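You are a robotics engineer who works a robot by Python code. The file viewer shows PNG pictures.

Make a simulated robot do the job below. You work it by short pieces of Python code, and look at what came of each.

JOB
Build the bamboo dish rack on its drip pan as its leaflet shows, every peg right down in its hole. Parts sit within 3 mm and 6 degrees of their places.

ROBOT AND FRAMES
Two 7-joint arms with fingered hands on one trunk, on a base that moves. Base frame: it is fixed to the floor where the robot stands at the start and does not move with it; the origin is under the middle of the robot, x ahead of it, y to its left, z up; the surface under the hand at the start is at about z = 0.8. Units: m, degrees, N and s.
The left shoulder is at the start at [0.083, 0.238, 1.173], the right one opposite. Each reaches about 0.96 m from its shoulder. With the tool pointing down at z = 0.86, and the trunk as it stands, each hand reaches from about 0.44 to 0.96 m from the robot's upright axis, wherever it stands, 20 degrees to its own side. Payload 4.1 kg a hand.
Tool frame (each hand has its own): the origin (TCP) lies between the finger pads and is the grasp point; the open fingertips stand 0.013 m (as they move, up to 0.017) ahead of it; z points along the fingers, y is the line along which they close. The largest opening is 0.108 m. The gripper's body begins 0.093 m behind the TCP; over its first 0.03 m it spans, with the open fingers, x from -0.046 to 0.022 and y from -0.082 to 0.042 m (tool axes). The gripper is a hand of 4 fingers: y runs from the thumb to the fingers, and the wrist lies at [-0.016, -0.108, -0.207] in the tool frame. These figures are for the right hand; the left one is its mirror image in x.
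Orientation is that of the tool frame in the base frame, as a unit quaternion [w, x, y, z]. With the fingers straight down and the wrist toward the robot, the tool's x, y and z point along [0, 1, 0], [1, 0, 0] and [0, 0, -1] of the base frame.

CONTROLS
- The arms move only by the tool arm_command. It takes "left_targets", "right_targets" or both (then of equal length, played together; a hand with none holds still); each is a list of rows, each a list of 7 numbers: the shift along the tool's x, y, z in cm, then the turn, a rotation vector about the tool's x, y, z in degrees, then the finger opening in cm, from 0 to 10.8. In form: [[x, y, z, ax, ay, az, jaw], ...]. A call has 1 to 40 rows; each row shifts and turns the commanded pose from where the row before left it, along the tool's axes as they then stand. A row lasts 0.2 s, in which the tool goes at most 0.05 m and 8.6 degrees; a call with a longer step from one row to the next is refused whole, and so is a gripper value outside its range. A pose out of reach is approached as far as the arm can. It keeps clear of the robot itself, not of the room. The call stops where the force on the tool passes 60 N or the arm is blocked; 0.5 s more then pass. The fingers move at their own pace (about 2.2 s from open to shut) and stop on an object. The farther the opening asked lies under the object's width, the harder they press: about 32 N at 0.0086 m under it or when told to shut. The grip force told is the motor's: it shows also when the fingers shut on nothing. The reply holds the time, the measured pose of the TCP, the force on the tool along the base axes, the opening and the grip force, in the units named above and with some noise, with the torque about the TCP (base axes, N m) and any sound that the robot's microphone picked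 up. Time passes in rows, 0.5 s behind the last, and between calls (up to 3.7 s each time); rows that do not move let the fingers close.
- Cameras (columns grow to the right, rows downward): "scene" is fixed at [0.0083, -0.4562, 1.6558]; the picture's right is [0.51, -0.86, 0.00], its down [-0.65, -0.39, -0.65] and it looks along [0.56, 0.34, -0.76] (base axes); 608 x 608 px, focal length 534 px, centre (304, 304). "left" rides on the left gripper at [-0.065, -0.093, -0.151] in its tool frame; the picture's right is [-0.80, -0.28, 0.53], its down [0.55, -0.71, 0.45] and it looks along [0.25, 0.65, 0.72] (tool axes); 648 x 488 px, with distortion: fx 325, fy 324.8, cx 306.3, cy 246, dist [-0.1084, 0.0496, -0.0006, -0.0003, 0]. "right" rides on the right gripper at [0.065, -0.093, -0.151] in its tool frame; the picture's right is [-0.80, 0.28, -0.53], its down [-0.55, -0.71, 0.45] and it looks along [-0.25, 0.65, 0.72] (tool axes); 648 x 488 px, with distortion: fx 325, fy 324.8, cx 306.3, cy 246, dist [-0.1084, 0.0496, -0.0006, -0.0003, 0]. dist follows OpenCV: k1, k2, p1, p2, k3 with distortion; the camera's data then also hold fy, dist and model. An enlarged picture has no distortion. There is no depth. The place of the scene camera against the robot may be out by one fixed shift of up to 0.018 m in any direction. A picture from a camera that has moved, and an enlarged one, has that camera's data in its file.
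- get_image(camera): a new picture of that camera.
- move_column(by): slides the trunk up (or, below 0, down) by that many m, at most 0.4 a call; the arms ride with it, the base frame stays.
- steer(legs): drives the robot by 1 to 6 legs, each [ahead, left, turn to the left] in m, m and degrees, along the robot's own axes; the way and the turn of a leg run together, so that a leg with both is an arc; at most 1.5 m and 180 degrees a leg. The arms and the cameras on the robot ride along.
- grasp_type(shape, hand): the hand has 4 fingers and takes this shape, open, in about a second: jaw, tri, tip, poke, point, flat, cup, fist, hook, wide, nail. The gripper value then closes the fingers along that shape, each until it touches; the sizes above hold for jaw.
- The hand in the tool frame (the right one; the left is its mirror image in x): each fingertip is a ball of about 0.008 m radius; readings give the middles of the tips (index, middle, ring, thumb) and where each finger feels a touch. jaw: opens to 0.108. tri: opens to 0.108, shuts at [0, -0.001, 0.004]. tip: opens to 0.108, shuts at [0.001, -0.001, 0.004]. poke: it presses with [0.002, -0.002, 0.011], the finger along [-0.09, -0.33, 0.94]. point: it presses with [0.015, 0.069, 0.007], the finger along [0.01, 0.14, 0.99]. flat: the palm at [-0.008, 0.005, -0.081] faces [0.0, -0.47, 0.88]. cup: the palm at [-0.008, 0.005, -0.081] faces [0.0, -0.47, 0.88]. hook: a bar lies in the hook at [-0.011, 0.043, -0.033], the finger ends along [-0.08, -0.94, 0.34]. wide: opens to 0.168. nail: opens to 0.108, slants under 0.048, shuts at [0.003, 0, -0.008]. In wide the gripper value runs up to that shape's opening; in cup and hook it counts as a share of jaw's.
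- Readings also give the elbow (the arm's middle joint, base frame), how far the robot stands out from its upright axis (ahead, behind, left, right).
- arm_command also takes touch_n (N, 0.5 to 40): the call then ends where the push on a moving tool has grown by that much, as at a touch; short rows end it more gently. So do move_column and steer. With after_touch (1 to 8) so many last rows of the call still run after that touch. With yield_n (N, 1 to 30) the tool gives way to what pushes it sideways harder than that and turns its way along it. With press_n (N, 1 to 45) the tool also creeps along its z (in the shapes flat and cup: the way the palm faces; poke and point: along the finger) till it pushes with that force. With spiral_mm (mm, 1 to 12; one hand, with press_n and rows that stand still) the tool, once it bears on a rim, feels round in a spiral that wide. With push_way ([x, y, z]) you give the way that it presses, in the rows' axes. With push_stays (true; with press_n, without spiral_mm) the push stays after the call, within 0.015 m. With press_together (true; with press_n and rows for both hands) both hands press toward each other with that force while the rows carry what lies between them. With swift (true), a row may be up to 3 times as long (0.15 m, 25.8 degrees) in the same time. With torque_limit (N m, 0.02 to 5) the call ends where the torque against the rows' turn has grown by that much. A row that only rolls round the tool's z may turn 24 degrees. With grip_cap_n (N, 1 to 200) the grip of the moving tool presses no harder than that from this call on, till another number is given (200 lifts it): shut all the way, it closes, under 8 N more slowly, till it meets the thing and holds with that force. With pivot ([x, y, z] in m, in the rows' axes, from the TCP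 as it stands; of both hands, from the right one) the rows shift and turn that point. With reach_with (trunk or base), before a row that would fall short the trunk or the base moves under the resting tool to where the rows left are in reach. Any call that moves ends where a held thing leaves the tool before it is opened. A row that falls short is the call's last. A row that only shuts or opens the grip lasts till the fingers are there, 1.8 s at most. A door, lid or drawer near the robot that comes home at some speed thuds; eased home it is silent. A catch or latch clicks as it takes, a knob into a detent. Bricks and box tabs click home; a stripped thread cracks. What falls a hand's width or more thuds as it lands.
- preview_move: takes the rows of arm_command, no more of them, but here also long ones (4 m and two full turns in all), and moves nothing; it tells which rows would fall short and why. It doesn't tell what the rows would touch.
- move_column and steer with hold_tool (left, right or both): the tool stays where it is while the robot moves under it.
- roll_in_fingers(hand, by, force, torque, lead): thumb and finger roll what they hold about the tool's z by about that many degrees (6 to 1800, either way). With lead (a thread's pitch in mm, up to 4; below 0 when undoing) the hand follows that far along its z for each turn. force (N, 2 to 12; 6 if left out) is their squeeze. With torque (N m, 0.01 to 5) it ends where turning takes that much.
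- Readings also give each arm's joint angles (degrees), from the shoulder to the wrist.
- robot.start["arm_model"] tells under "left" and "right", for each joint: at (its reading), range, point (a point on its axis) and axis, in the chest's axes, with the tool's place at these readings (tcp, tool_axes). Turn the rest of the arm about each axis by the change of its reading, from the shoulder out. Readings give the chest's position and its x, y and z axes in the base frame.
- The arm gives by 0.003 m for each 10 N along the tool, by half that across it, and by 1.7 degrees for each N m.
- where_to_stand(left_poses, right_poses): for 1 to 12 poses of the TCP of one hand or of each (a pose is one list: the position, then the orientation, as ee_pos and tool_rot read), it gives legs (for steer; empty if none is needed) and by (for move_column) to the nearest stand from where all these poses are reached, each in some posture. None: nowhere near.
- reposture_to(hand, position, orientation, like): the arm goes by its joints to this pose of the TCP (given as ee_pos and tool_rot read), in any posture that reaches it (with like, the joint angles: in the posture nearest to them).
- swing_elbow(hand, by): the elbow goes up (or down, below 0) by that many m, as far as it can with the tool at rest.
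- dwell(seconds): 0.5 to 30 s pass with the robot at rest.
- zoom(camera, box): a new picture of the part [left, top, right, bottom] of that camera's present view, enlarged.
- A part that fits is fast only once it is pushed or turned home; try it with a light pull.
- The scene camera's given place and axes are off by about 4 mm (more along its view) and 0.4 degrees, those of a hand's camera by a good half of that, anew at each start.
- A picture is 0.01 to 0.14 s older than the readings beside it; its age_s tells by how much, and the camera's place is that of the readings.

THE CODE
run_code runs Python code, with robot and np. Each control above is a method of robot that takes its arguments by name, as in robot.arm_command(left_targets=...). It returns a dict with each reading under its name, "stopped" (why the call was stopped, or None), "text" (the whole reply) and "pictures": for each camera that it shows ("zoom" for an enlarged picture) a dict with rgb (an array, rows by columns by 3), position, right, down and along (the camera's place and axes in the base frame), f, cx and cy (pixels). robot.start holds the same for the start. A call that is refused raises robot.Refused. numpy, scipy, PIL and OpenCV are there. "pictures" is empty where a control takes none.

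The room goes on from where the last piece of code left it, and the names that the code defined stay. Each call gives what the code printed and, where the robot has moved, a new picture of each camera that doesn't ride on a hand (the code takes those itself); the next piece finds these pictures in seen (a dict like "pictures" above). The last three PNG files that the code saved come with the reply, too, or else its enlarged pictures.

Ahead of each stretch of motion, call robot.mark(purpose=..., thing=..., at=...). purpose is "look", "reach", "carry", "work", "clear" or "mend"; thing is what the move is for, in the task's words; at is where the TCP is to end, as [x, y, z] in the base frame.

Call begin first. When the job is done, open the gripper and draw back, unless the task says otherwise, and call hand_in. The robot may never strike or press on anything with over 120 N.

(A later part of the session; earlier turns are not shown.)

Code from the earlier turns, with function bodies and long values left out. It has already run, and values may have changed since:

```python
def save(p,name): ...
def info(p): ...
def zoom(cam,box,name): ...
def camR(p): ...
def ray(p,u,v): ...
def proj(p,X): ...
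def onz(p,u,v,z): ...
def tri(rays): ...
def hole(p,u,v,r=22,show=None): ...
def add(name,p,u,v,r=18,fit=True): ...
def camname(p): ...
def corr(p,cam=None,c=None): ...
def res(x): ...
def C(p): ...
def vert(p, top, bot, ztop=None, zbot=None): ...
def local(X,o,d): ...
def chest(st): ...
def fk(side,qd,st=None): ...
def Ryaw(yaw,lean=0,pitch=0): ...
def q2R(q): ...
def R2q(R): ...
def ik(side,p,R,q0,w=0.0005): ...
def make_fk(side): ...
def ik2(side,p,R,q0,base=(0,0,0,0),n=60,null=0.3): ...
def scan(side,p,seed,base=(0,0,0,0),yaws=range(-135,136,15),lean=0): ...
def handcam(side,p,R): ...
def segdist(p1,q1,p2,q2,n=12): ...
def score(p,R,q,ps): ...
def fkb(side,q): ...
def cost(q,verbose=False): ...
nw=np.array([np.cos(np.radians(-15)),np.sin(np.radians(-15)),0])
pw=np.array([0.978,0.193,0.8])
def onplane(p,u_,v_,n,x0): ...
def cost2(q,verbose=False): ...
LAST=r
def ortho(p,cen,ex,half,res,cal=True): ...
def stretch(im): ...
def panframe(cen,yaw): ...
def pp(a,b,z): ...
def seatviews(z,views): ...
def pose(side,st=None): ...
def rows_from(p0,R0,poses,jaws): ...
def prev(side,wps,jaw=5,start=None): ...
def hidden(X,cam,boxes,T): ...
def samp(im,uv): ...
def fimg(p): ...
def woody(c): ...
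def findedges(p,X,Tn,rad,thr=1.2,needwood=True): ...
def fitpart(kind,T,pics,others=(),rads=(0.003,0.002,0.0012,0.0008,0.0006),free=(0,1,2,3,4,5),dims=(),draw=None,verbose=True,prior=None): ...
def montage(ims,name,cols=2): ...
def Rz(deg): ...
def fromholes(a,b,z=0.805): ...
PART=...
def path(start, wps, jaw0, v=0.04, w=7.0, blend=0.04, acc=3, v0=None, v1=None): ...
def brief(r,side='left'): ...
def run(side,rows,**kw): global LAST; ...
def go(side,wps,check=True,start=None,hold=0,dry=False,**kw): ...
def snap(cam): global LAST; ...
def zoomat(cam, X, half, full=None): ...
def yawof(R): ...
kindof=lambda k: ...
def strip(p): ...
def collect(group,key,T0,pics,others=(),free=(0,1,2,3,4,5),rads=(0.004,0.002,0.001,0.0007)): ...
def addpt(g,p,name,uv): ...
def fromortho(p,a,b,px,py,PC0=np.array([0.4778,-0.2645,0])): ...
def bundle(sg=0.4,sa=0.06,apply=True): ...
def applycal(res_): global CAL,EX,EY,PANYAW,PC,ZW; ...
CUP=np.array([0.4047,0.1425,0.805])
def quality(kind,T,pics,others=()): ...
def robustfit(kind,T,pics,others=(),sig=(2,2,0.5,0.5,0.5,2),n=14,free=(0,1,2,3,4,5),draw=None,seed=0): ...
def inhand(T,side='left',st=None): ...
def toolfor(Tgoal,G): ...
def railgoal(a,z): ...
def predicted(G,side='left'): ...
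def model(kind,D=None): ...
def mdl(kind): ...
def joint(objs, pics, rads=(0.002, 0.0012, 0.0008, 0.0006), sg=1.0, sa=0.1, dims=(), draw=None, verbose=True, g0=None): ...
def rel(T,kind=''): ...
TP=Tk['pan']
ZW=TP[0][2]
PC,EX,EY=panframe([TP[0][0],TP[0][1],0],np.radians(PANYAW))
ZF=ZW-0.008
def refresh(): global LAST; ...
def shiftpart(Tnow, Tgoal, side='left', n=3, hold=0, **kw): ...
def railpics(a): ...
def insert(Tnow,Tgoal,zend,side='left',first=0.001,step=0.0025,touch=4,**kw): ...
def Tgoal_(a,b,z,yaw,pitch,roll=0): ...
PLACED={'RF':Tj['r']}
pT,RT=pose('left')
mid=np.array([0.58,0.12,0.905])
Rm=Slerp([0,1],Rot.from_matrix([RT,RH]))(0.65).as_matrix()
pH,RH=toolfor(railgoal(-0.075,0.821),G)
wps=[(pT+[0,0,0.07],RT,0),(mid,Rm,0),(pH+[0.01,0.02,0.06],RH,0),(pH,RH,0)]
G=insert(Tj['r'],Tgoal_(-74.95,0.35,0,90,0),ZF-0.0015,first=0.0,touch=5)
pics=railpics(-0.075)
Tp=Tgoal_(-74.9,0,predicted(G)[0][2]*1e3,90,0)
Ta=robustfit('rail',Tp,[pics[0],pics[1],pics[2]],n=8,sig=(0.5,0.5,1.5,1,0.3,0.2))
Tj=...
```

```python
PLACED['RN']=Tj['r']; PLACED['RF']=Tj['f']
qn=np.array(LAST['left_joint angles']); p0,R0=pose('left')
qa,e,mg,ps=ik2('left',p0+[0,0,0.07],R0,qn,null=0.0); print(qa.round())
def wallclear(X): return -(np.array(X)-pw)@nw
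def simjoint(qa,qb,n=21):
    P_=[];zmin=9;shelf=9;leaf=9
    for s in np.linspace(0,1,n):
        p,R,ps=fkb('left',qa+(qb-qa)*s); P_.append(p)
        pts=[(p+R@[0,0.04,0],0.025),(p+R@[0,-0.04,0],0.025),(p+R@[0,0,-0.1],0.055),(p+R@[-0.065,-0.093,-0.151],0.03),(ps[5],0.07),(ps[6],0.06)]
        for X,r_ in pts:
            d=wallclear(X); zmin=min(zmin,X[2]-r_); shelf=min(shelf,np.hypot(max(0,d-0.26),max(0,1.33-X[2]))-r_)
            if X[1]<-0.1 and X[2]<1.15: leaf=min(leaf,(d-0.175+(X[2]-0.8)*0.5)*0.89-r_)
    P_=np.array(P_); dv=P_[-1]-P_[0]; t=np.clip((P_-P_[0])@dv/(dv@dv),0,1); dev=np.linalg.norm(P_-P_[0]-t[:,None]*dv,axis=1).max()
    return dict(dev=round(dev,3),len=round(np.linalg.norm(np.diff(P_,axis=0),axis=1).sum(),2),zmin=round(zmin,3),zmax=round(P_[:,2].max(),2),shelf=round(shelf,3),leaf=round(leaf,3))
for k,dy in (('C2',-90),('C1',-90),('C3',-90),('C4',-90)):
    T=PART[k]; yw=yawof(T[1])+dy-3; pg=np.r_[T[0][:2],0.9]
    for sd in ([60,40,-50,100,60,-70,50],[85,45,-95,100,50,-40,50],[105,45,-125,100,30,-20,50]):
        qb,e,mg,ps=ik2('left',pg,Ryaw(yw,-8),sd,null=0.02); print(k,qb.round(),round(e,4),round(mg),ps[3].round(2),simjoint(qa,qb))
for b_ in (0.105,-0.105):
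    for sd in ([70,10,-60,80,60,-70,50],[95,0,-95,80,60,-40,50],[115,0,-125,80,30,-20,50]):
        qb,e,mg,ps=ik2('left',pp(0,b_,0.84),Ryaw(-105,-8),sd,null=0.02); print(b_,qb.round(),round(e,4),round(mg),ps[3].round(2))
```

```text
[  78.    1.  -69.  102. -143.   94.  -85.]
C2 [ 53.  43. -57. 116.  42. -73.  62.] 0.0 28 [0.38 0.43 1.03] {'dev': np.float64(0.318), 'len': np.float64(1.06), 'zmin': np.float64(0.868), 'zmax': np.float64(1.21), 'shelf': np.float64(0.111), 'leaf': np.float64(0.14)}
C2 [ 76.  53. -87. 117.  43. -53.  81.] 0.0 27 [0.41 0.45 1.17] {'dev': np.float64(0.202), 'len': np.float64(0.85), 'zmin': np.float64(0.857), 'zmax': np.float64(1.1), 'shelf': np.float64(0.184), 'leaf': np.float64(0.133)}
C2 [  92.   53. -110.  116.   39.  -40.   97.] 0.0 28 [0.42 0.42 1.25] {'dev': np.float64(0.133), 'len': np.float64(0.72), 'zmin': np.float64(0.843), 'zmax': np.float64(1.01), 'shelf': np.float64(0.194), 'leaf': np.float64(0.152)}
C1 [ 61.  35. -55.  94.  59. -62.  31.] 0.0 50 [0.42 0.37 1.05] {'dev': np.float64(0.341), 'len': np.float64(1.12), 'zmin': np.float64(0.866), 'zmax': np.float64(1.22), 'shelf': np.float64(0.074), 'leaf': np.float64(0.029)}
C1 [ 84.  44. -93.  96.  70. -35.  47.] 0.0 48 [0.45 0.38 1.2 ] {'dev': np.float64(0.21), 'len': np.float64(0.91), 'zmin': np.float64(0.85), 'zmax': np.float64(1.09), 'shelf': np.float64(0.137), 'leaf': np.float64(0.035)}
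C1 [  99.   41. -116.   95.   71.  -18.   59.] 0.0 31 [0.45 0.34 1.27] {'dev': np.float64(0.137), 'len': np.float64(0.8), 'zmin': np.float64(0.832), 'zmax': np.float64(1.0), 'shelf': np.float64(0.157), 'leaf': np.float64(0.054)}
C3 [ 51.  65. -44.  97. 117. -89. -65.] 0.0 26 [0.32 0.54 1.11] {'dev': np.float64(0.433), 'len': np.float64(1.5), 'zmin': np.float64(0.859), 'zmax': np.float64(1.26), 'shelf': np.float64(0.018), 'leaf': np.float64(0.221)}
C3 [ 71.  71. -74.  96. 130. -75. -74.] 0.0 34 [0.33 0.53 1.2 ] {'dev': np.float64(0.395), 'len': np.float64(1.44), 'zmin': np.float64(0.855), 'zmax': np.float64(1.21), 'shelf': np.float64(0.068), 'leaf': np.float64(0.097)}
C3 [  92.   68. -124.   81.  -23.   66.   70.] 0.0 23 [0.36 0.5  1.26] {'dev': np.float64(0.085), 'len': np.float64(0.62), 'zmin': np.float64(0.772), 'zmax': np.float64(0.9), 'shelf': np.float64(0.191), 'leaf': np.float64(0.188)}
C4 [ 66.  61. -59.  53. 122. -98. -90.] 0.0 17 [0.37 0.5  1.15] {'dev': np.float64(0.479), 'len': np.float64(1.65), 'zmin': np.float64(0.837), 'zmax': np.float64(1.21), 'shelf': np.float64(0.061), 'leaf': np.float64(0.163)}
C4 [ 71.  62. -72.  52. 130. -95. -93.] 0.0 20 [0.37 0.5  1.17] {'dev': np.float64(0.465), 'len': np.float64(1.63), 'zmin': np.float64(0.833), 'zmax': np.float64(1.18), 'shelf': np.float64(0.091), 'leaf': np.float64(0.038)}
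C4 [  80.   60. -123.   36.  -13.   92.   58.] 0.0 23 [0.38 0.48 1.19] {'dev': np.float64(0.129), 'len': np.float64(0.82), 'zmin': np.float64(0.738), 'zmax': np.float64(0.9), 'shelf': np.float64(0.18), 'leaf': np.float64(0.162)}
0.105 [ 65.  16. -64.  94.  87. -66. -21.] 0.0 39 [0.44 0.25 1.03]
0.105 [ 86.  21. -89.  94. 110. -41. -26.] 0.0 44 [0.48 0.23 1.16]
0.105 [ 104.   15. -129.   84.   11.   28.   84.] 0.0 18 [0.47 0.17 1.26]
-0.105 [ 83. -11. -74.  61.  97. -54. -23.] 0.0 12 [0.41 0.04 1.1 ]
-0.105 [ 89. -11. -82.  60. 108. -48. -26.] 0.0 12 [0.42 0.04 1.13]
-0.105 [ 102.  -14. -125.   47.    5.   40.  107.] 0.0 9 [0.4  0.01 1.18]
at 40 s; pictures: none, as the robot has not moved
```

```python
def handpts(p,R,ps=None):
    L=[(p+R@[0.01,0.025,0],0.03),(p+R@[0,-0.025,0],0.018),(p+R@[0.01,0.03,-0.05],0.035),(p+R@[0,-0.035,-0.05],0.02),(p+R@[0.012,0,-0.11],0.045),(p+R@[0.015,-0.06,-0.15],0.045),(p+R@[-0.065,-0.093,-0.151],0.03)]
    if ps is not None: L+=[(ps[5],0.07),(ps[6],0.06)]
    return L
def cyl(X,c,r,top): return np.hypot(max(0,np.linalg.norm(X[:2]-c[:2])-r),max(0,X[2]-top))
T=PART['C2']; yw=yawof(T[1])-90-3
for lift,zt in ((0.09,0.92),(0.11,0.93)):
  qa,e,mg,ps=ik2('left',p0+[0.03,0.03,lift],R0,qn,null=0.0)
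  for sd in ([85,45,-95,100,50,-40,50],[92,45,-105,100,45,-35,50],[105,45,-125,100,30,-20,50]):
    qb,e,mg,ps=ik2('left',np.r_[T[0][:2],zt],Ryaw(yw,-8),sd,null=0.02); dc=9;dp=9; path_=[]
    for s in np.linspace(0,1,21):
        p,R,ps=fkb('left',qa+(qb-qa)*s); path_.append(p)
        for X,r_ in handpts(p,R,ps): dc=min(dc,cyl(X,CUP,0.024,0.915)-r_); dp=min(dp,cyl(X,np.array([0.8,0.175]),0.005,0.92)-r_)
    print(lift,qb.round(),simjoint(qa,qb),'cup',round(dc,3),'peg',round(dp,3)); print('   ',np.array(path_)[::2].round(2).tolist())
```

```text
0.09 [ 78.  54. -87. 118.  46. -54.  81.] {'dev': np.float64(0.208), 'len': np.float64(0.85), 'zmin': np.float64(0.881), 'zmax': np.float64(1.12), 'shelf': np.float64(0.169), 'leaf': np.float64(0.142)} cup 0.161 peg 0.136
    [[0.43, -0.23, 0.92], [0.36, -0.23, 0.92], [0.31, -0.24, 0.96], [0.29, -0.24, 1.01], [0.32, -0.25, 1.07], [0.38, -0.24, 1.11], [0.46, -0.22, 1.12], [0.55, -0.18, 1.1], [0.61, -0.12, 1.05], [0.64, -0.03, 0.98], [0.63, 0.06, 0.92]]
0.09 [ 83.  55. -94. 118.  45. -49.  85.] {'dev': np.float64(0.181), 'len': np.float64(0.81), 'zmin': np.float64(0.877), 'zmax': np.float64(1.1), 'shelf': np.float64(0.171), 'leaf': np.float64(0.148)} cup 0.161 peg 0.136
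    [[0.43, -0.23, 0.92], [0.36, -0.23, 0.92], [0.31, -0.23, 0.95], [0.29, -0.23, 1.0], [0.31, -0.24, 1.05], [0.37, -0.24, 1.09], [0.44, -0.22, 1.1], [0.53, -0.18, 1.08], [0.59, -0.12, 1.03], [0.63, -0.04, 0.98], [0.63, 0.06, 0.92]]
0.09 [  95.   54. -111.  117.   41.  -40.   97.] {'dev': np.float64(0.15), 'len': np.float64(0.72), 'zmin': np.float64(0.867), 'zmax': np.float64(1.03), 'shelf': np.float64(0.178), 'leaf': np.float64(0.161)} cup 0.15 peg 0.136
    [[0.43, -0.23, 0.92], [0.37, -0.22, 0.91], [0.32, -0.22, 0.92], [0.29, -0.22, 0.96], [0.3, -0.22, 1.0], [0.34, -0.22, 1.02], [0.41, -0.21, 1.03], [0.49, -0.18, 1.02], [0.56, -0.12, 0.99], [0.61, -0.04, 0.96], [0.63, 0.06, 0.92]]
0.11 [ 79.  55. -87. 119.  47. -54.  81.] {'dev': np.float64(0.206), 'len': np.float64(0.86), 'zmin': np.float64(0.9), 'zmax': np.float64(1.14), 'shelf': np.float64(0.158), 'leaf': np.float64(0.148)} cup 0.168 peg 0.139
    [[0.43, -0.23, 0.94], [0.36, -0.23, 0.94], [0.31, -0.24, 0.97], [0.29, -0.24, 1.03], [0.31, -0.24, 1.09], [0.37, -0.24, 1.13], [0.46, -0.22, 1.14], [0.54, -0.18, 1.12], [0.61, -0.12, 1.06], [0.64, -0.03, 1.0], [0.63, 0.06, 0.93]]
0.11 [ 85.  55. -94. 118.  47. -49.  85.] {'dev': np.float64(0.182), 'len': np.float64(0.82), 'zmin': np.float64(0.897), 'zmax': np.float64(1.11), 'shelf': np.float64(0.162), 'leaf': np.float64(0.154)} cup 0.168 peg 0.139
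    [[0.43, -0.23, 0.94], [0.36, -0.23, 0.93], [0.31, -0.23, 0.96], [0.29, -0.23, 1.01], [0.31, -0.24, 1.07], [0.36, -0.24, 1.1], [0.44, -0.23, 1.11], [0.52, -0.19, 1.09], [0.59, -0.12, 1.05], [0.63, -0.04, 0.99], [0.63, 0.06, 0.93]]
0.11 [  97.   54. -111.  118.   43.  -39.   96.] {'dev': np.float64(0.153), 'len': np.float64(0.72), 'zmin': np.float64(0.886), 'zmax': np.float64(1.05), 'shelf': np.float64(0.169), 'leaf': np.float64(0.167)} cup 0.16 peg 0.139
    [[0.43, -0.23, 0.94], [0.37, -0.23, 0.93], [0.31, -0.22, 0.94], [0.29, -0.22, 0.97], [0.3, -0.22, 1.01], [0.34, -0.22, 1.04], [0.41, -0.22, 1.05], [0.48, -0.18, 1.04], [0.56, -0.13, 1.01], [0.61, -0.04, 0.97], [0.63, 0.06, 0.93]]
at 40 s; pictures: none, as the robot has not moved
```

```python
G=inhand(PLACED['RN']); p0,R0=pose('left')
pn,Rn=toolfor((PLACED['RN'][0]+EX*0.0003,Rz(-0.25)@PLACED['RN'][1]),G)
robot.mark(purpose='clear',thing='second rail',at=(p0+[0.03,0.03,0.09]).tolist())
r=run('left',rows_from(p0,R0,[(pn,Rn)],[0])+[[0,0,0,0,0,0,3.4]])
p0,R0=pose('left')
r=go('left',[(p0+[0,0,0.045],R0,4.0),(p0+[0.03,0.03,0.09],R0,4.2)],v=0.035,acc=2)
T=PART['C2']; yw=yawof(T[1])-90-3; Rg=Ryaw(yw,-8); pg=np.r_[T[0][:2],0.8205]-Ryaw(yw)[:,0]*0.005
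robot.mark(purpose='reach',thing='first crossbar',at=pg.tolist())
r=robot.reposture_to(hand='left',position=(pg+[0,0,0.1]).tolist(),orientation=R2q(Rg),like=[95,54,-111,117,41,-40,97]); LAST=r; brief(r)
l5=snap('left'); s1=zoomat('scene',pp(0,0,0.82),0.2); montage([l5,s1],'o.png')
```

```text
t 41.6 stop None pos [ 0.4011 -0.2595  0.8265] yaw -14.93 z [-0.031 -0.179 -0.983] F [-0.1, -0.3, -0.7] T [-0.02, -0.03, 0.01] w 0.0336 grip 0.0 q [76.2, 1.1, -77.8, 99.0, -146.5, 86.5, -80.0]
    left joints allow a turn about the tool's z of: [70.0, -110.0]
t 43.0 stop None pos [ 0.4315 -0.2292  0.9165] yaw -15.10 z [-0.032 -0.178 -0.984] F [0.2, 0.5, 0.1] T [0.0, -0.02, -0.03] w 0.041 grip 0.2 q [81.9, 8.6, -68.7, 104.5, -137.5, 90.2, -84.9]
    left joints allow a turn about the tool's z of: [70.0, -300.0]
   rows 5 err mm [0.4 0.3 0. ] deg [ 0.09  0.05 -0.17]
t 46.9 stop None pos [0.632  0.058  0.9202] yaw -18.88 z [-0.051 -0.135 -0.99 ] F [0.7, 0.6, 0.4] T [0.0, 0.04, 0.0] w 0.0413 grip 0.1 q [97.8, 53.2, -113.2, 118.1, 40.8, -38.4, 99.4]
at 47 s; pictures: scene, o.png
```

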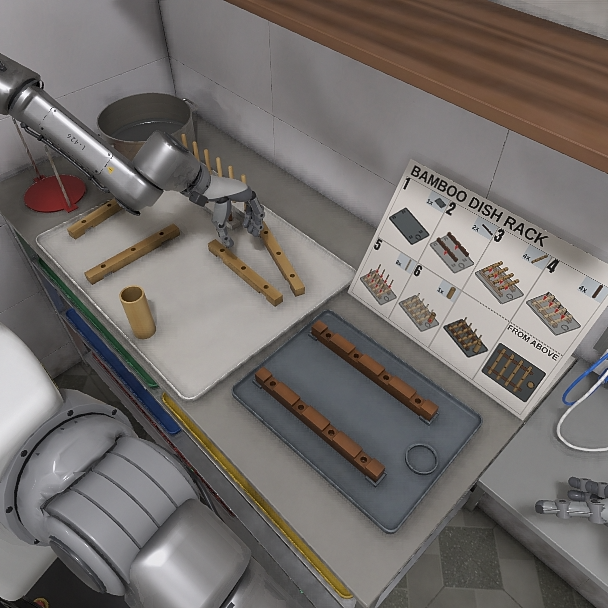

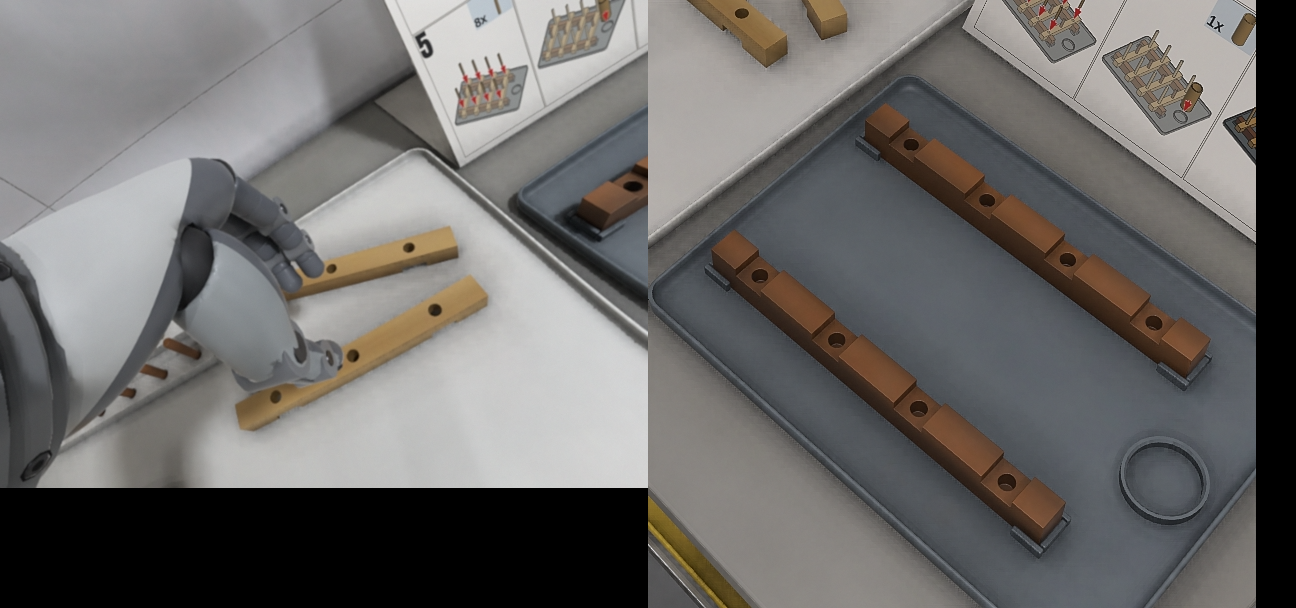

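```python
ps_=[zoomat('scene',pp(a,b,0.82),0.075) for a in (-0.075,0.075) for b in (-0.085,0.085)]
Tj,_,_=joint({'pan':['pan',TP,(0,1,5)],'f':['rail',(np.r_[PLACED['RF'][0][:2],0.8064],Rz(yawof(PLACED['RF'][1]))),(0,1,5)],'n':['rail',(np.r_[PLACED['RN'][0][:2],0.8064],Rz(yawof(PLACED['RN'][1]))),(0,1,5)]},ps_,rads=(0.0012,0.0008,0.0006))
PLACED['RF']=Tj['f']; PLACED['RN']=Tj['n']
def railhole(k,i):
    T=PLACED[k]; b=(1.5-i)*0.07; s=np.sign(T[1][:,0]@EY); return T[0]+T[1]@np.array([s*b,0,0.0211])
def bargoal(i,dz=0):
    n,f=railhole('RN',i),railhole('RF',i); d=f-n; c=(n+f)/2
    return np.r_[c[:2],c[2]-0.008+dz],Rz(np.degrees(np.arctan2(d[1],d[0])))
for i in range(4): print(i,rel(bargoal(i)),round(np.linalg.norm(railhole('RN',i)-railhole('RF',i))*1e3,2))
pg[2]=0.822
print(prev('left',[(pg,Rg),(pg+[0,0,0.07],Rg),(pp(0,-0.105,0.9),Ryaw(-105,-8)),(pp(0,-0.105,0.836),Ryaw(-105,-8))])[:500])
r=go('left',[(pg,Rg,4.2)],v=0.03,acc=2)
l3=snap('left'); s1=zoomat('scene',T[0]+[0,0,0.03],0.15); montage([l3,s1],'o.png')
Tb=robustfit('bar',T,[l3],free=(0,1,5),n=6); Ta=fitpart('bar',T,[s1],free=(0,1,5)); p,R=pose('left'); print(R.T@(Tb[0]+[0,0,0.0174]-p))
```

```text
S0:pan:66/0.06 S0:n:212/0.08 S1:pan:35/0.05 S1:f:5/0.01 S1:n:230/0.08 S2:pan:81/0.09 S2:f:224/0.09 S3:pan:36/0.08 S3:f:232/0.08 S3:n:6/0.05
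   pan a 0.08 b -0.04 z 814.17 | yaw -0.00 pitch 0.00 roll 0.00
   f a 75.57 b -0.16 z 806.40 | yaw 89.95 pitch 0.00 roll 0.00
   n a -74.58 b 0.37 z 806.40 | yaw 90.10 pitch 0.00 roll 0.00
0 a 0.45 b 105.10 z 819.50 | yaw -0.20 pitch 0.00 roll 0.00 150.43
1 a 0.48 b 35.10 z 819.50 | yaw -0.20 pitch 0.00 roll 0.00 150.25
2 a 0.51 b -34.90 z 819.50 | yaw -0.20 pitch 0.00 roll 0.00 150.06
3 a 0.54 b -104.90 z 819.50 | yaw -0.20 pitch 0.00 roll 0.00 149.87
every row is in reach
left fingertips at the last pose, as now bent (base frame): [[0.437, -0.397, 0.831], [0.454, -0.401, 0.827], [0.471, -0.407, 0.83], [0.461, -0.344, 0.831]]
t 48.4 stop None pos [0.6335 0.057  0.8222] yaw -18.91 z [-0.042 -0.133 -0.99 ] F [-0.1, 0.9, 0.5] T [-0.05, 0.02, 0.02] w 0.0413 grip 0.0 q [84.2, 48.1, -111.9, 110.8, 26.2, -38.9, 103.9]
    left joints allow a turn about the tool's z of: [360.0, -110.0]
   rows 6 err mm [ 1.05 -1.03  0.2 ] deg [-0.08 -0.17  0.01]
score 173
bar [0.6324 0.062  0.8046] yaw 73.88 pitch 0.00 roll 0.00 n [171] med 0.19 mm 
bar [0.6341 0.0628 0.8046] yaw 74.06 pitch 0.00 roll 0.00 n [175] med 0.04 mm 
[ 0.0043 -0.0027 -0.0004]
at 48 s; pictures: scene, o.png
```

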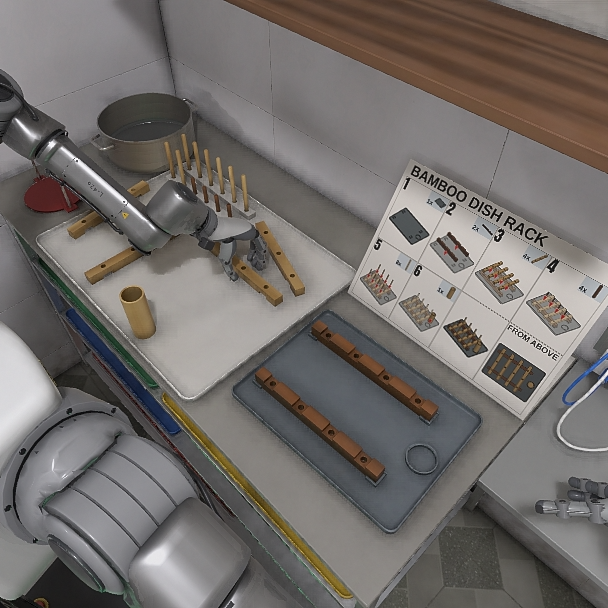

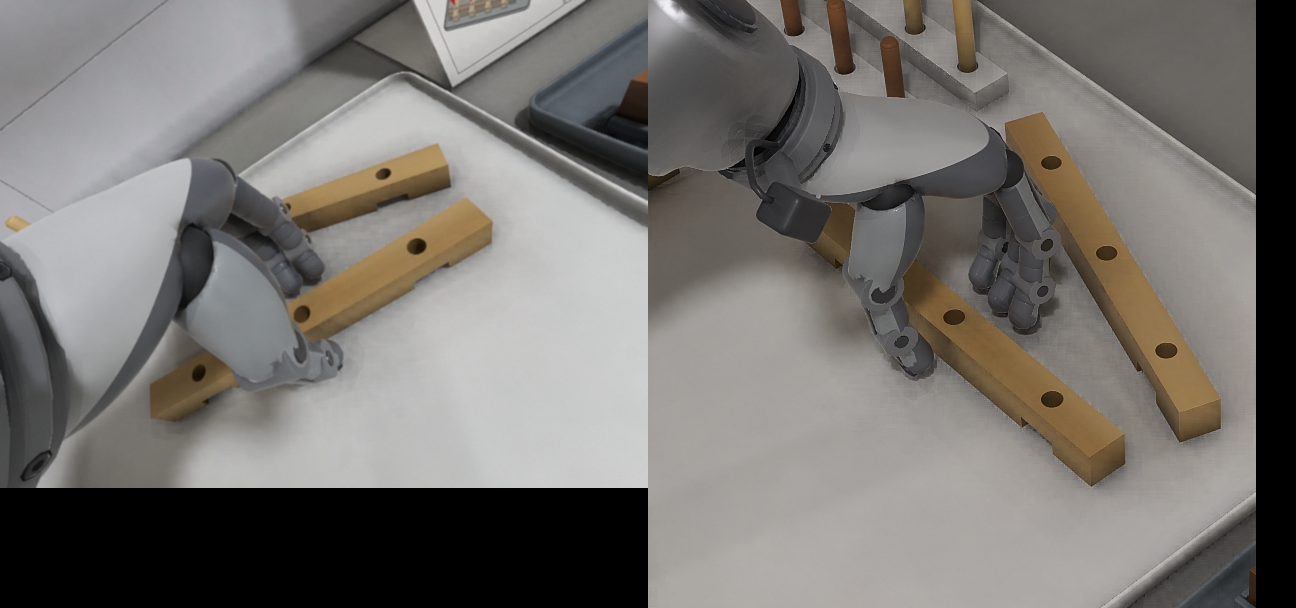

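```python
def gripbar(key,dy=-0.1):
    T=PART[key]; r=run('left',[[0,dy,0,0,0,0,3.0],[0,0,0,0,0,0,0]],grip_cap_n=20)
    assert 0.012<r['left_gripper_width']<0.024
    s1=zoomat('scene',T[0]+[0,0,0.02],0.15); l=snap('left')
    Ta=robustfit('bar',T,[s1],free=(0,1,5),n=6); Tb=robustfit('bar',Ta,[l],free=(0,1,5),n=4)
    if Ta[1][:,0]@pose('left')[1][:,0]<0: Ta=(Ta[0],Ta[1]@Rz(180))
    G=inhand(Ta); print(G[0],np.degrees(np.arctan2(G[1][1,0],G[1][0,0]))); return G
def barpics(i):
    l=snap('left'); r=snap('right'); b=(1.5-i)*0.07
    return [zoomat('scene',pp(-0.075,b,0.83),0.04),zoomat('scene',pp(0.075,b,0.83),0.04),zoomat('right',pp(-0.07,b,0.83),0.055,r),zoomat('right',pp(0.07,b,0.83),0.055,r),zoomat('right',pp(0.0,-0.11,0.815),0.11,r),
            zoomat('left',pp(-0.075,b,0.83),0.05,l),zoomat('left',pp(0.085,b,0.83),0.05,l),l]
def statics(skip=()):
    o={'pan':['pan',TP,()]}
    for k,T in PLACED.items():
        if k not in skip: o[k]=['rail' if k[0]=='R' else 'bar',T,()]
    return o
def measurebar(i,Tp,robust=True,show=(0,1,2,3,5,6),railsfree=False):
    pics=barpics(i); oth=[('rail',PLACED['RF']),('rail',PLACED['RN'])]
    if robust: Tp=robustfit('bar',Tp,pics[:4],oth,n=10,sig=(1.5,1.5,1.5,1,0.7,0.7))
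    o=statics(); o['x']=['bar',Tp,range(6)]
    if railsfree: o['RF'][2]=o['RN'][2]=(0,1,5)
    Tj,gp,_=joint(o,pics,rads=(0.003,0.002,0.0012,0.0008,0.0006))
    if railsfree: PLACED['RF']=Tj['RF']; PLACED['RN']=Tj['RN']
    print('   goal',rel(bargoal(i)))
    montage([pics[k] for k in show],'o.png'); return Tj['x']
G=gripbar('C2'); pT,RT=pose('left')
pH,RH=toolfor(bargoal(3,0.0215),G)
robot.mark(purpose='carry',thing='first crossbar',at=toolfor(bargoal(3),G)[0].tolist())
r=go('left',[(pT+[0,0,0.06],RT,0),(pH+[0,0.01,0.04],RH,0),(pH,RH,0)],v=0.038,blend=0.04)
Tp=predicted(G); print('pred',rel(Tp)); Tx=measurebar(3,Tp)
```

```text
t 50.2 stop None pos [0.6334 0.0578 0.8231] yaw -18.91 z [-0.04  -0.129 -0.991] F [0.2, -0.7, -0.1] T [0.02, -0.02, 0.01] w 0.0159 grip 20.1 q [84.1, 48.2, -111.9, 110.9, 26.1, -39.0, 103.9]
    left_touch: [[-0.0087, 0.009, 0.003], [0.0096, 0.0072, 0.0048], [0.0265, 0.0056, 0.0006], [0.0013, -0.0138, 0.0025]]
    left joints allow a turn about the tool's z of: [360.0, -110.0]
score 285
bar [0.6335 0.0628 0.8046] yaw 74.49 pitch 0.00 roll 0.00 n [174] med 0.04 mm 
score 192
bar [0.6333 0.0636 0.8046] yaw 74.33 pitch 0.00 roll 0.00 n [189] med 0.18 mm 
[ 0.0072 -0.0016  0.0177] -3.433494247965028
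t 54.8 stop None pos [ 0.4457 -0.3735  0.8583] yaw -106.00 z [-0.13   0.032 -0.991] F [-0.2, 0.5, -0.3] T [-0.02, -0.02, 0.01] w 0.0141 grip 20.5 q [90.7, -8.3, -81.5, 64.9, 108.2, -47.2, -23.0]
    left_touch: [[-0.009, 0.0086, 0.004], [0.0095, 0.008, 0.0041], [0.0272, 0.0066, -0.0003], [0.0008, -0.0143, 0.0033]]
    left joints allow a turn about the tool's z of: [20.0, -20.0]
   rows 18 err mm [-1.64 -0.77 -1.24] deg [-0.06 -0.04 -0.25]
pred a -0.88 b -106.03 z 839.76 | yaw -0.45 pitch -0.05 roll -0.05
score 613
bar [ 0.4539 -0.3724  0.8402] yaw -12.63 pitch -0.22 roll 0.14 n [140, 76, 74, 89] med 0.03 mm 
S0:pan:87/0.07 S0:RN:141/0.10 S0:x:141/0.03 S1:pan:74/0.10 S1:RF:35/0.13 S1:x:75/0.03 R2:pan:82/0.19 R2:RN:144/0.11 R2:x:84/0.05 R3:pan:96/0.18 R3:RF:137/0.10 R3:x:89/0.06 R4:pan:260/0.21 R4:RF:199/0.14 R4:RN:255/0.22 R4:x:147/0.07 L5:pan:19/0.22 L5:RN:59/0.08 L5:x:100/0.06 L6:RF:46/0.12 L6:x:76/0.07 L7:pan:47/0.42 L7:RF:55/0.18 L7:RN:111/0.24 L7:x:189/0.21
  cam L [-0.45 -0.07 -1.7 ] [ 0.024 -0.071 -0.018]
  cam R [ 0.12  0.43 -0.05] [ 0.082 -0.071  0.047]
   x a 1.68 b -104.62 z 840.82 | yaw -0.49 pitch -0.25 roll 0.17
   goal a 0.54 b -104.90 z 819.50 | yaw -0.20 pitch 0.00 roll 0.00
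at 55 s; pictures: scene, o.png
```

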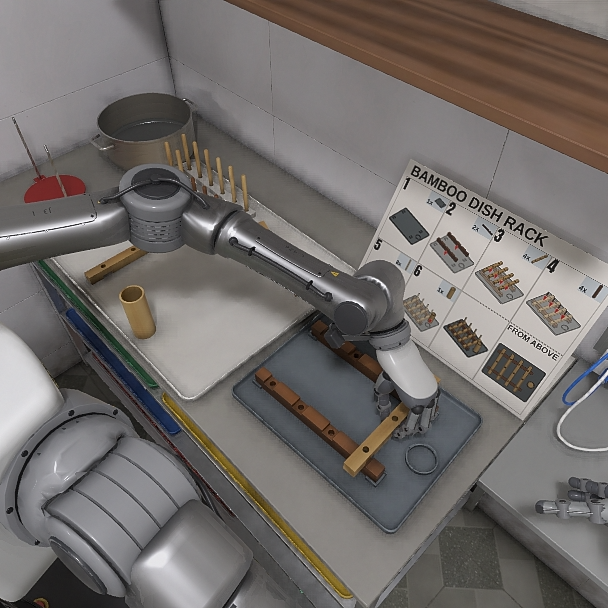

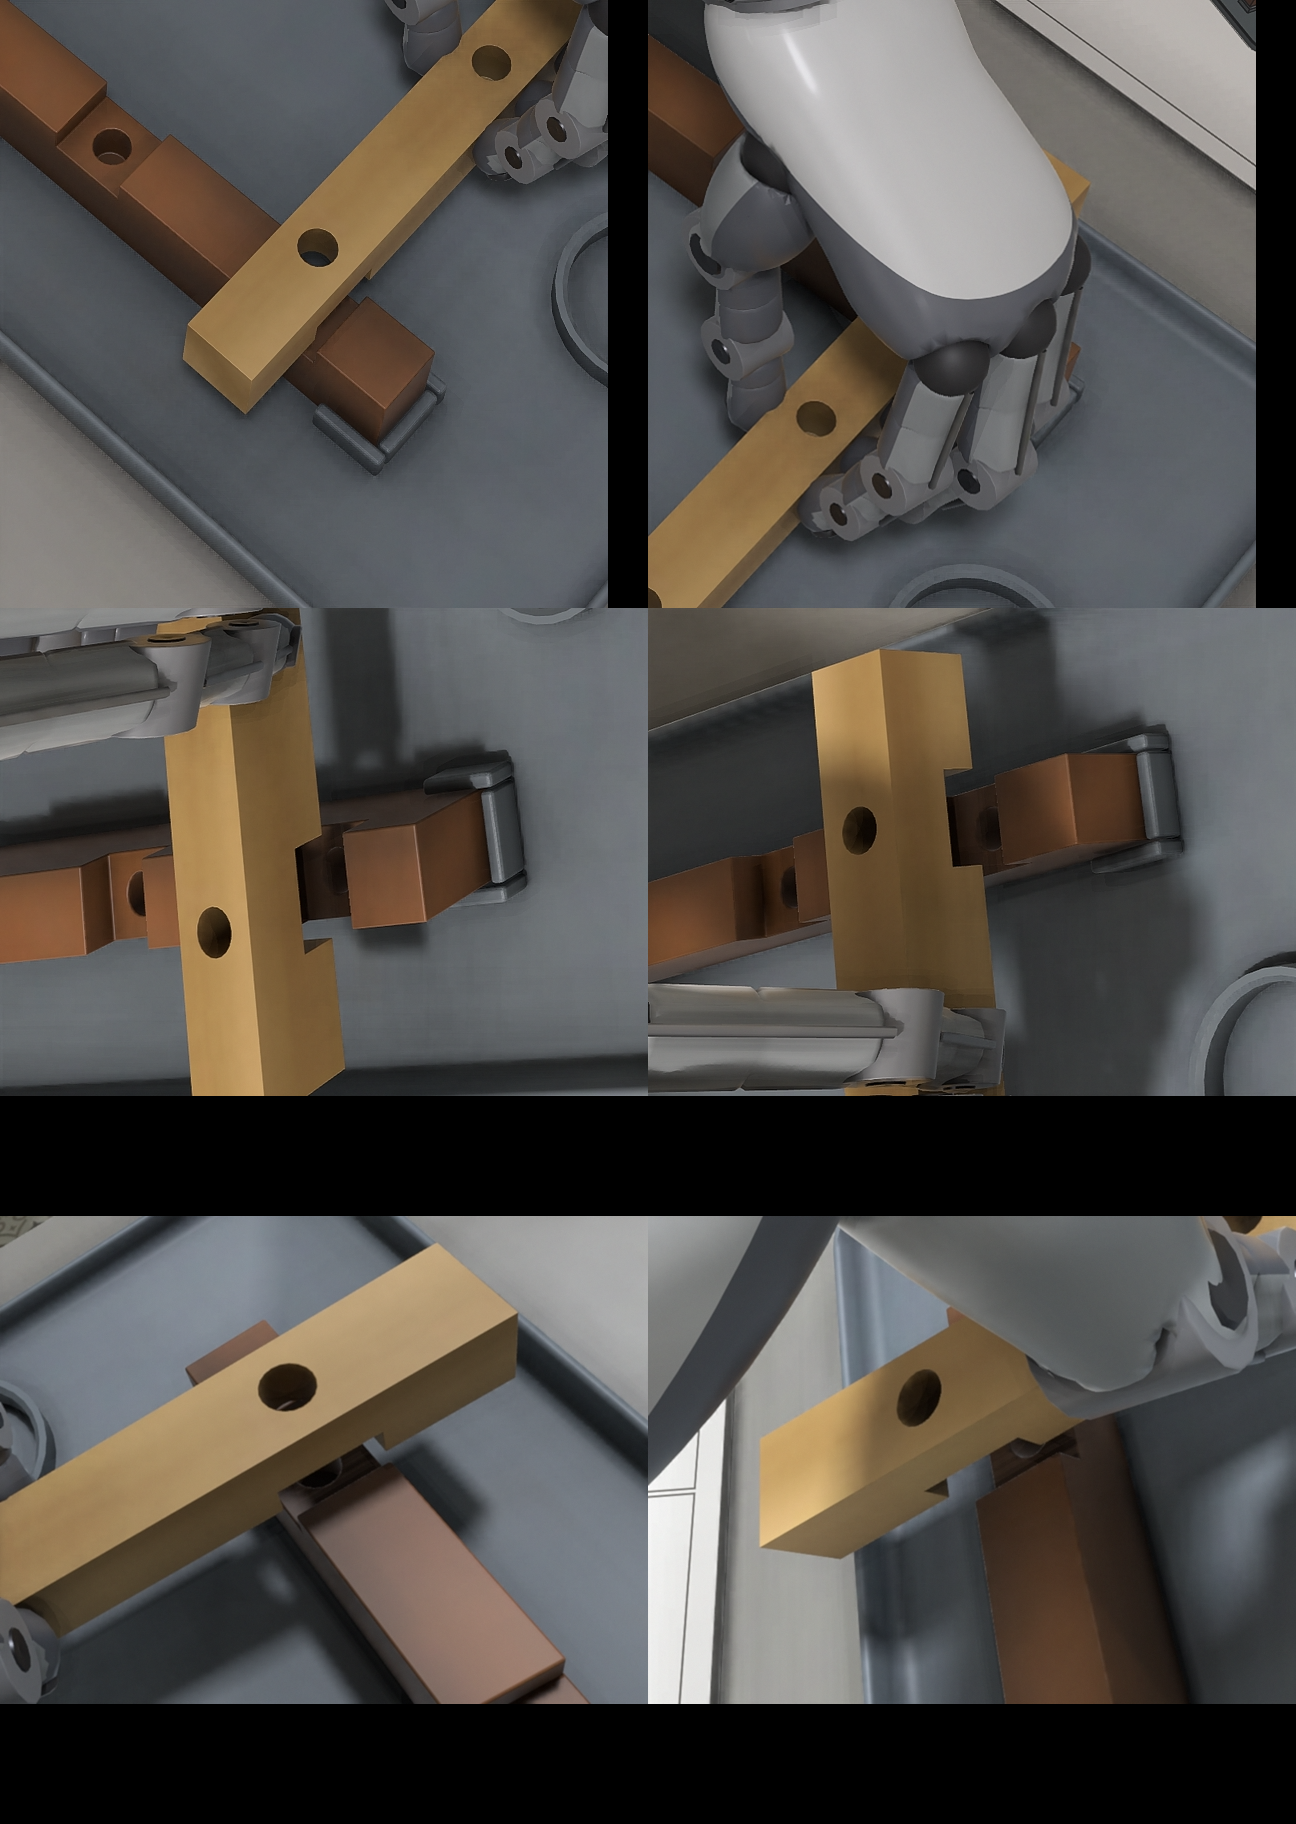

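```python
G=shiftpart(Tx,bargoal(3,0.010),n=3)
Tx=measurebar(3,bargoal(3,0.010),robust=False,show=(0,2,3,5))
```

```text
t 56.0 stop None pos [ 0.4453 -0.3739  0.8475] yaw -105.41 z [-0.133  0.032 -0.991] F [-0.1, -0.8, -1.0] T [0.05, 0.01, 0.02] w 0.0141 grip 20.1 q [90.7, -8.6, -83.0, 64.5, 109.2, -45.8, -23.4]
    left_touch: [[-0.0089, 0.0086, 0.0041], [0.0091, 0.0084, 0.0031], [0.0268, 0.0076, -0.0001], [0.0008, -0.014, 0.0032]]
    left joints allow a turn about the tool's z of: [20.0, -20.0]
   err mm [ 0.68 -0.36  0.48] deg [ 0.16 -0.17  0.3 ]
S0:pan:84/0.07 S0:RN:140/0.11 S0:x:143/0.05 S1:pan:74/0.15 S1:RF:31/0.13 S1:x:69/0.03 R2:pan:81/0.22 R2:RN:136/0.10 R2:x:83/0.03 R3:pan:98/0.16 R3:RF:119/0.10 R3:x:86/0.07 R4:pan:265/0.22 R4:RF:177/0.15 R4:RN:248/0.20 R4:x:147/0.06 L5:pan:30/0.27 L5:RN:59/0.19 L5:x:105/0.10 L6:RF:44/0.13 L6:x:70/0.06 L7:pan:64/0.53 L7:RF:56/0.11 L7:RN:110/0.25 L7:x:186/0.19
  cam L [-2.48  0.98 -2.8 ] [-0.09  -0.051 -0.132]
  cam R [0.25 0.47 0.13] [ 0.091 -0.111  0.038]
   x a 0.52 b -104.10 z 828.92 | yaw -0.07 pitch 0.16 roll 0.35
   goal a 0.54 b -104.90 z 819.50 | yaw -0.20 pitch 0.00 roll 0.00
at 56 s; pictures: scene, o.png
```

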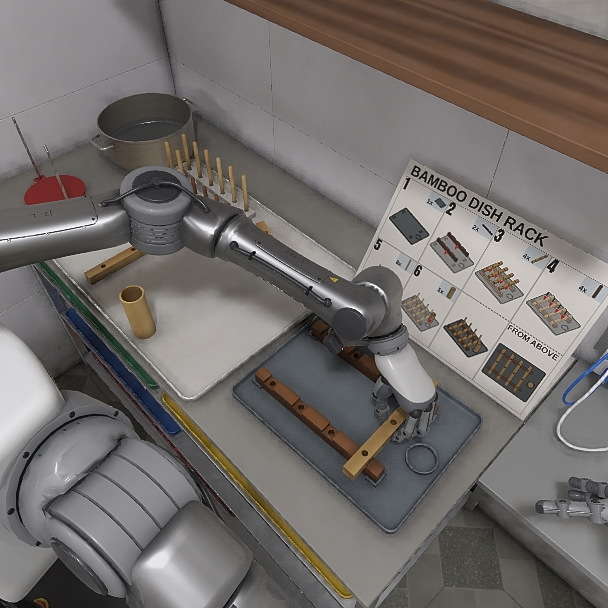

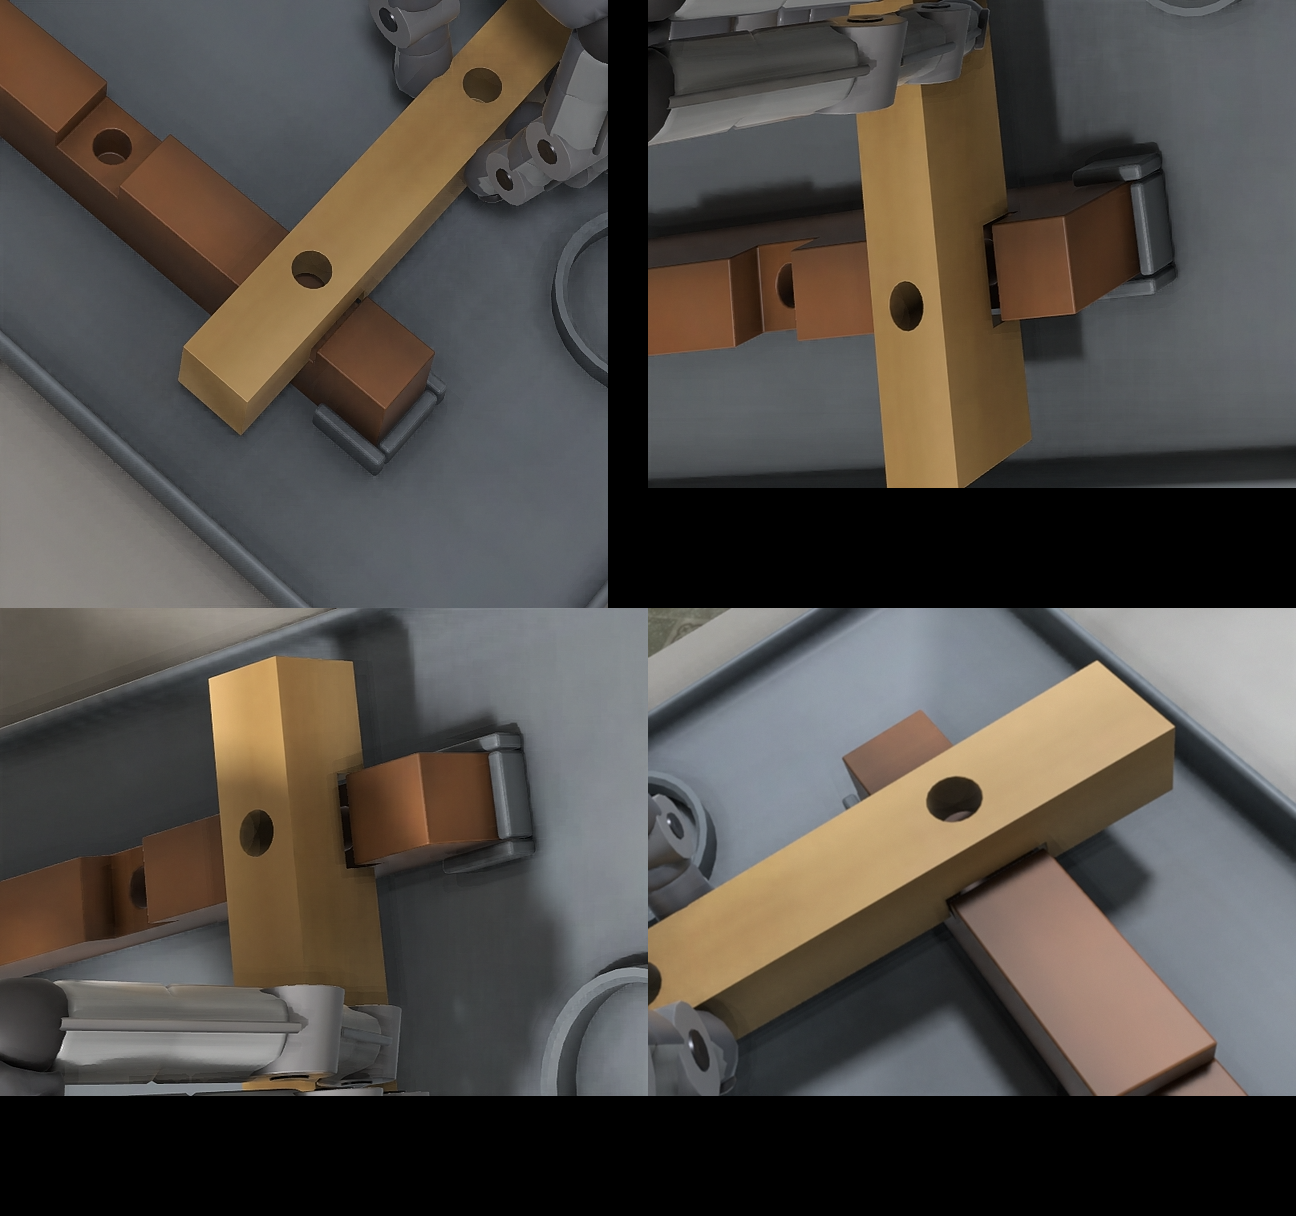

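```python
G=insert(Tx,bargoal(3),bargoal(3)[0][2]-0.0015,first=0.0,touch=5)
Tp=bargoal(3,predicted(G)[0][2]-bargoal(3)[0][2]); Tx=measurebar(3,Tp,robust=True,show=(0,2,3,5))
```

```text
t 57.9 stop None pos [ 0.4446 -0.3709  0.8378] yaw -105.51 z [-0.129  0.026 -0.991] F [-1.2, 0.3, 2.3] T [0.03, 0.03, 0.0] w 0.0145 grip 19.8 q [89.6, -8.9, -83.4, 64.3, 108.4, -45.2, -23.8]
    left_touch: [[-0.0096, 0.0092, 0.0039], [0.0092, 0.0079, 0.004], [0.0265, 0.0076, 0.0001], [0.0017, -0.0142, 0.0027]]
    left joints allow a turn about the tool's z of: [20.0, -20.0]
   part by readings a -0.71 b -101.43 z 819.22 | yaw -0.16 pitch -0.10 roll 0.02
score 618
bar [ 0.4518 -0.3717  0.8194] yaw -12.33 pitch 0.09 roll -0.09 n [137, 69, 80, 76] med 0.05 mm 
S0:pan:85/0.08 S0:RN:140/0.20 S0:x:136/0.03 S1:pan:68/0.12 S1:RF:28/0.16 S1:x:70/0.02 R2:pan:81/0.28 R2:RN:132/0.11 R2:x:80/0.04 R3:pan:98/0.20 R3:RF:113/0.11 R3:x:76/0.07 R4:pan:264/0.22 R4:RF:163/0.15 R4:RN:248/0.23 R4:x:129/0.05 L5:pan:38/0.28 L5:RN:54/0.13 L5:x:102/0.07 L6:RF:34/0.10 L6:x:63/0.06 L7:pan:69/0.50 L7:RF:47/0.19 L7:RN:105/0.23 L7:x:168/0.18
  cam L [-2.38  0.63 -1.7 ] [ 0.019 -0.111  0.032]
  cam R [0.36 0.62 0.15] [ 0.112 -0.101  0.043]
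   x a -0.09 b -104.26 z 819.86 | yaw -0.21 pitch -0.02 roll -0.05
   goal a 0.54 b -104.90 z 819.50 | yaw -0.20 pitch 0.00 roll 0.00
at 58 s; pictures: scene, o.png
```

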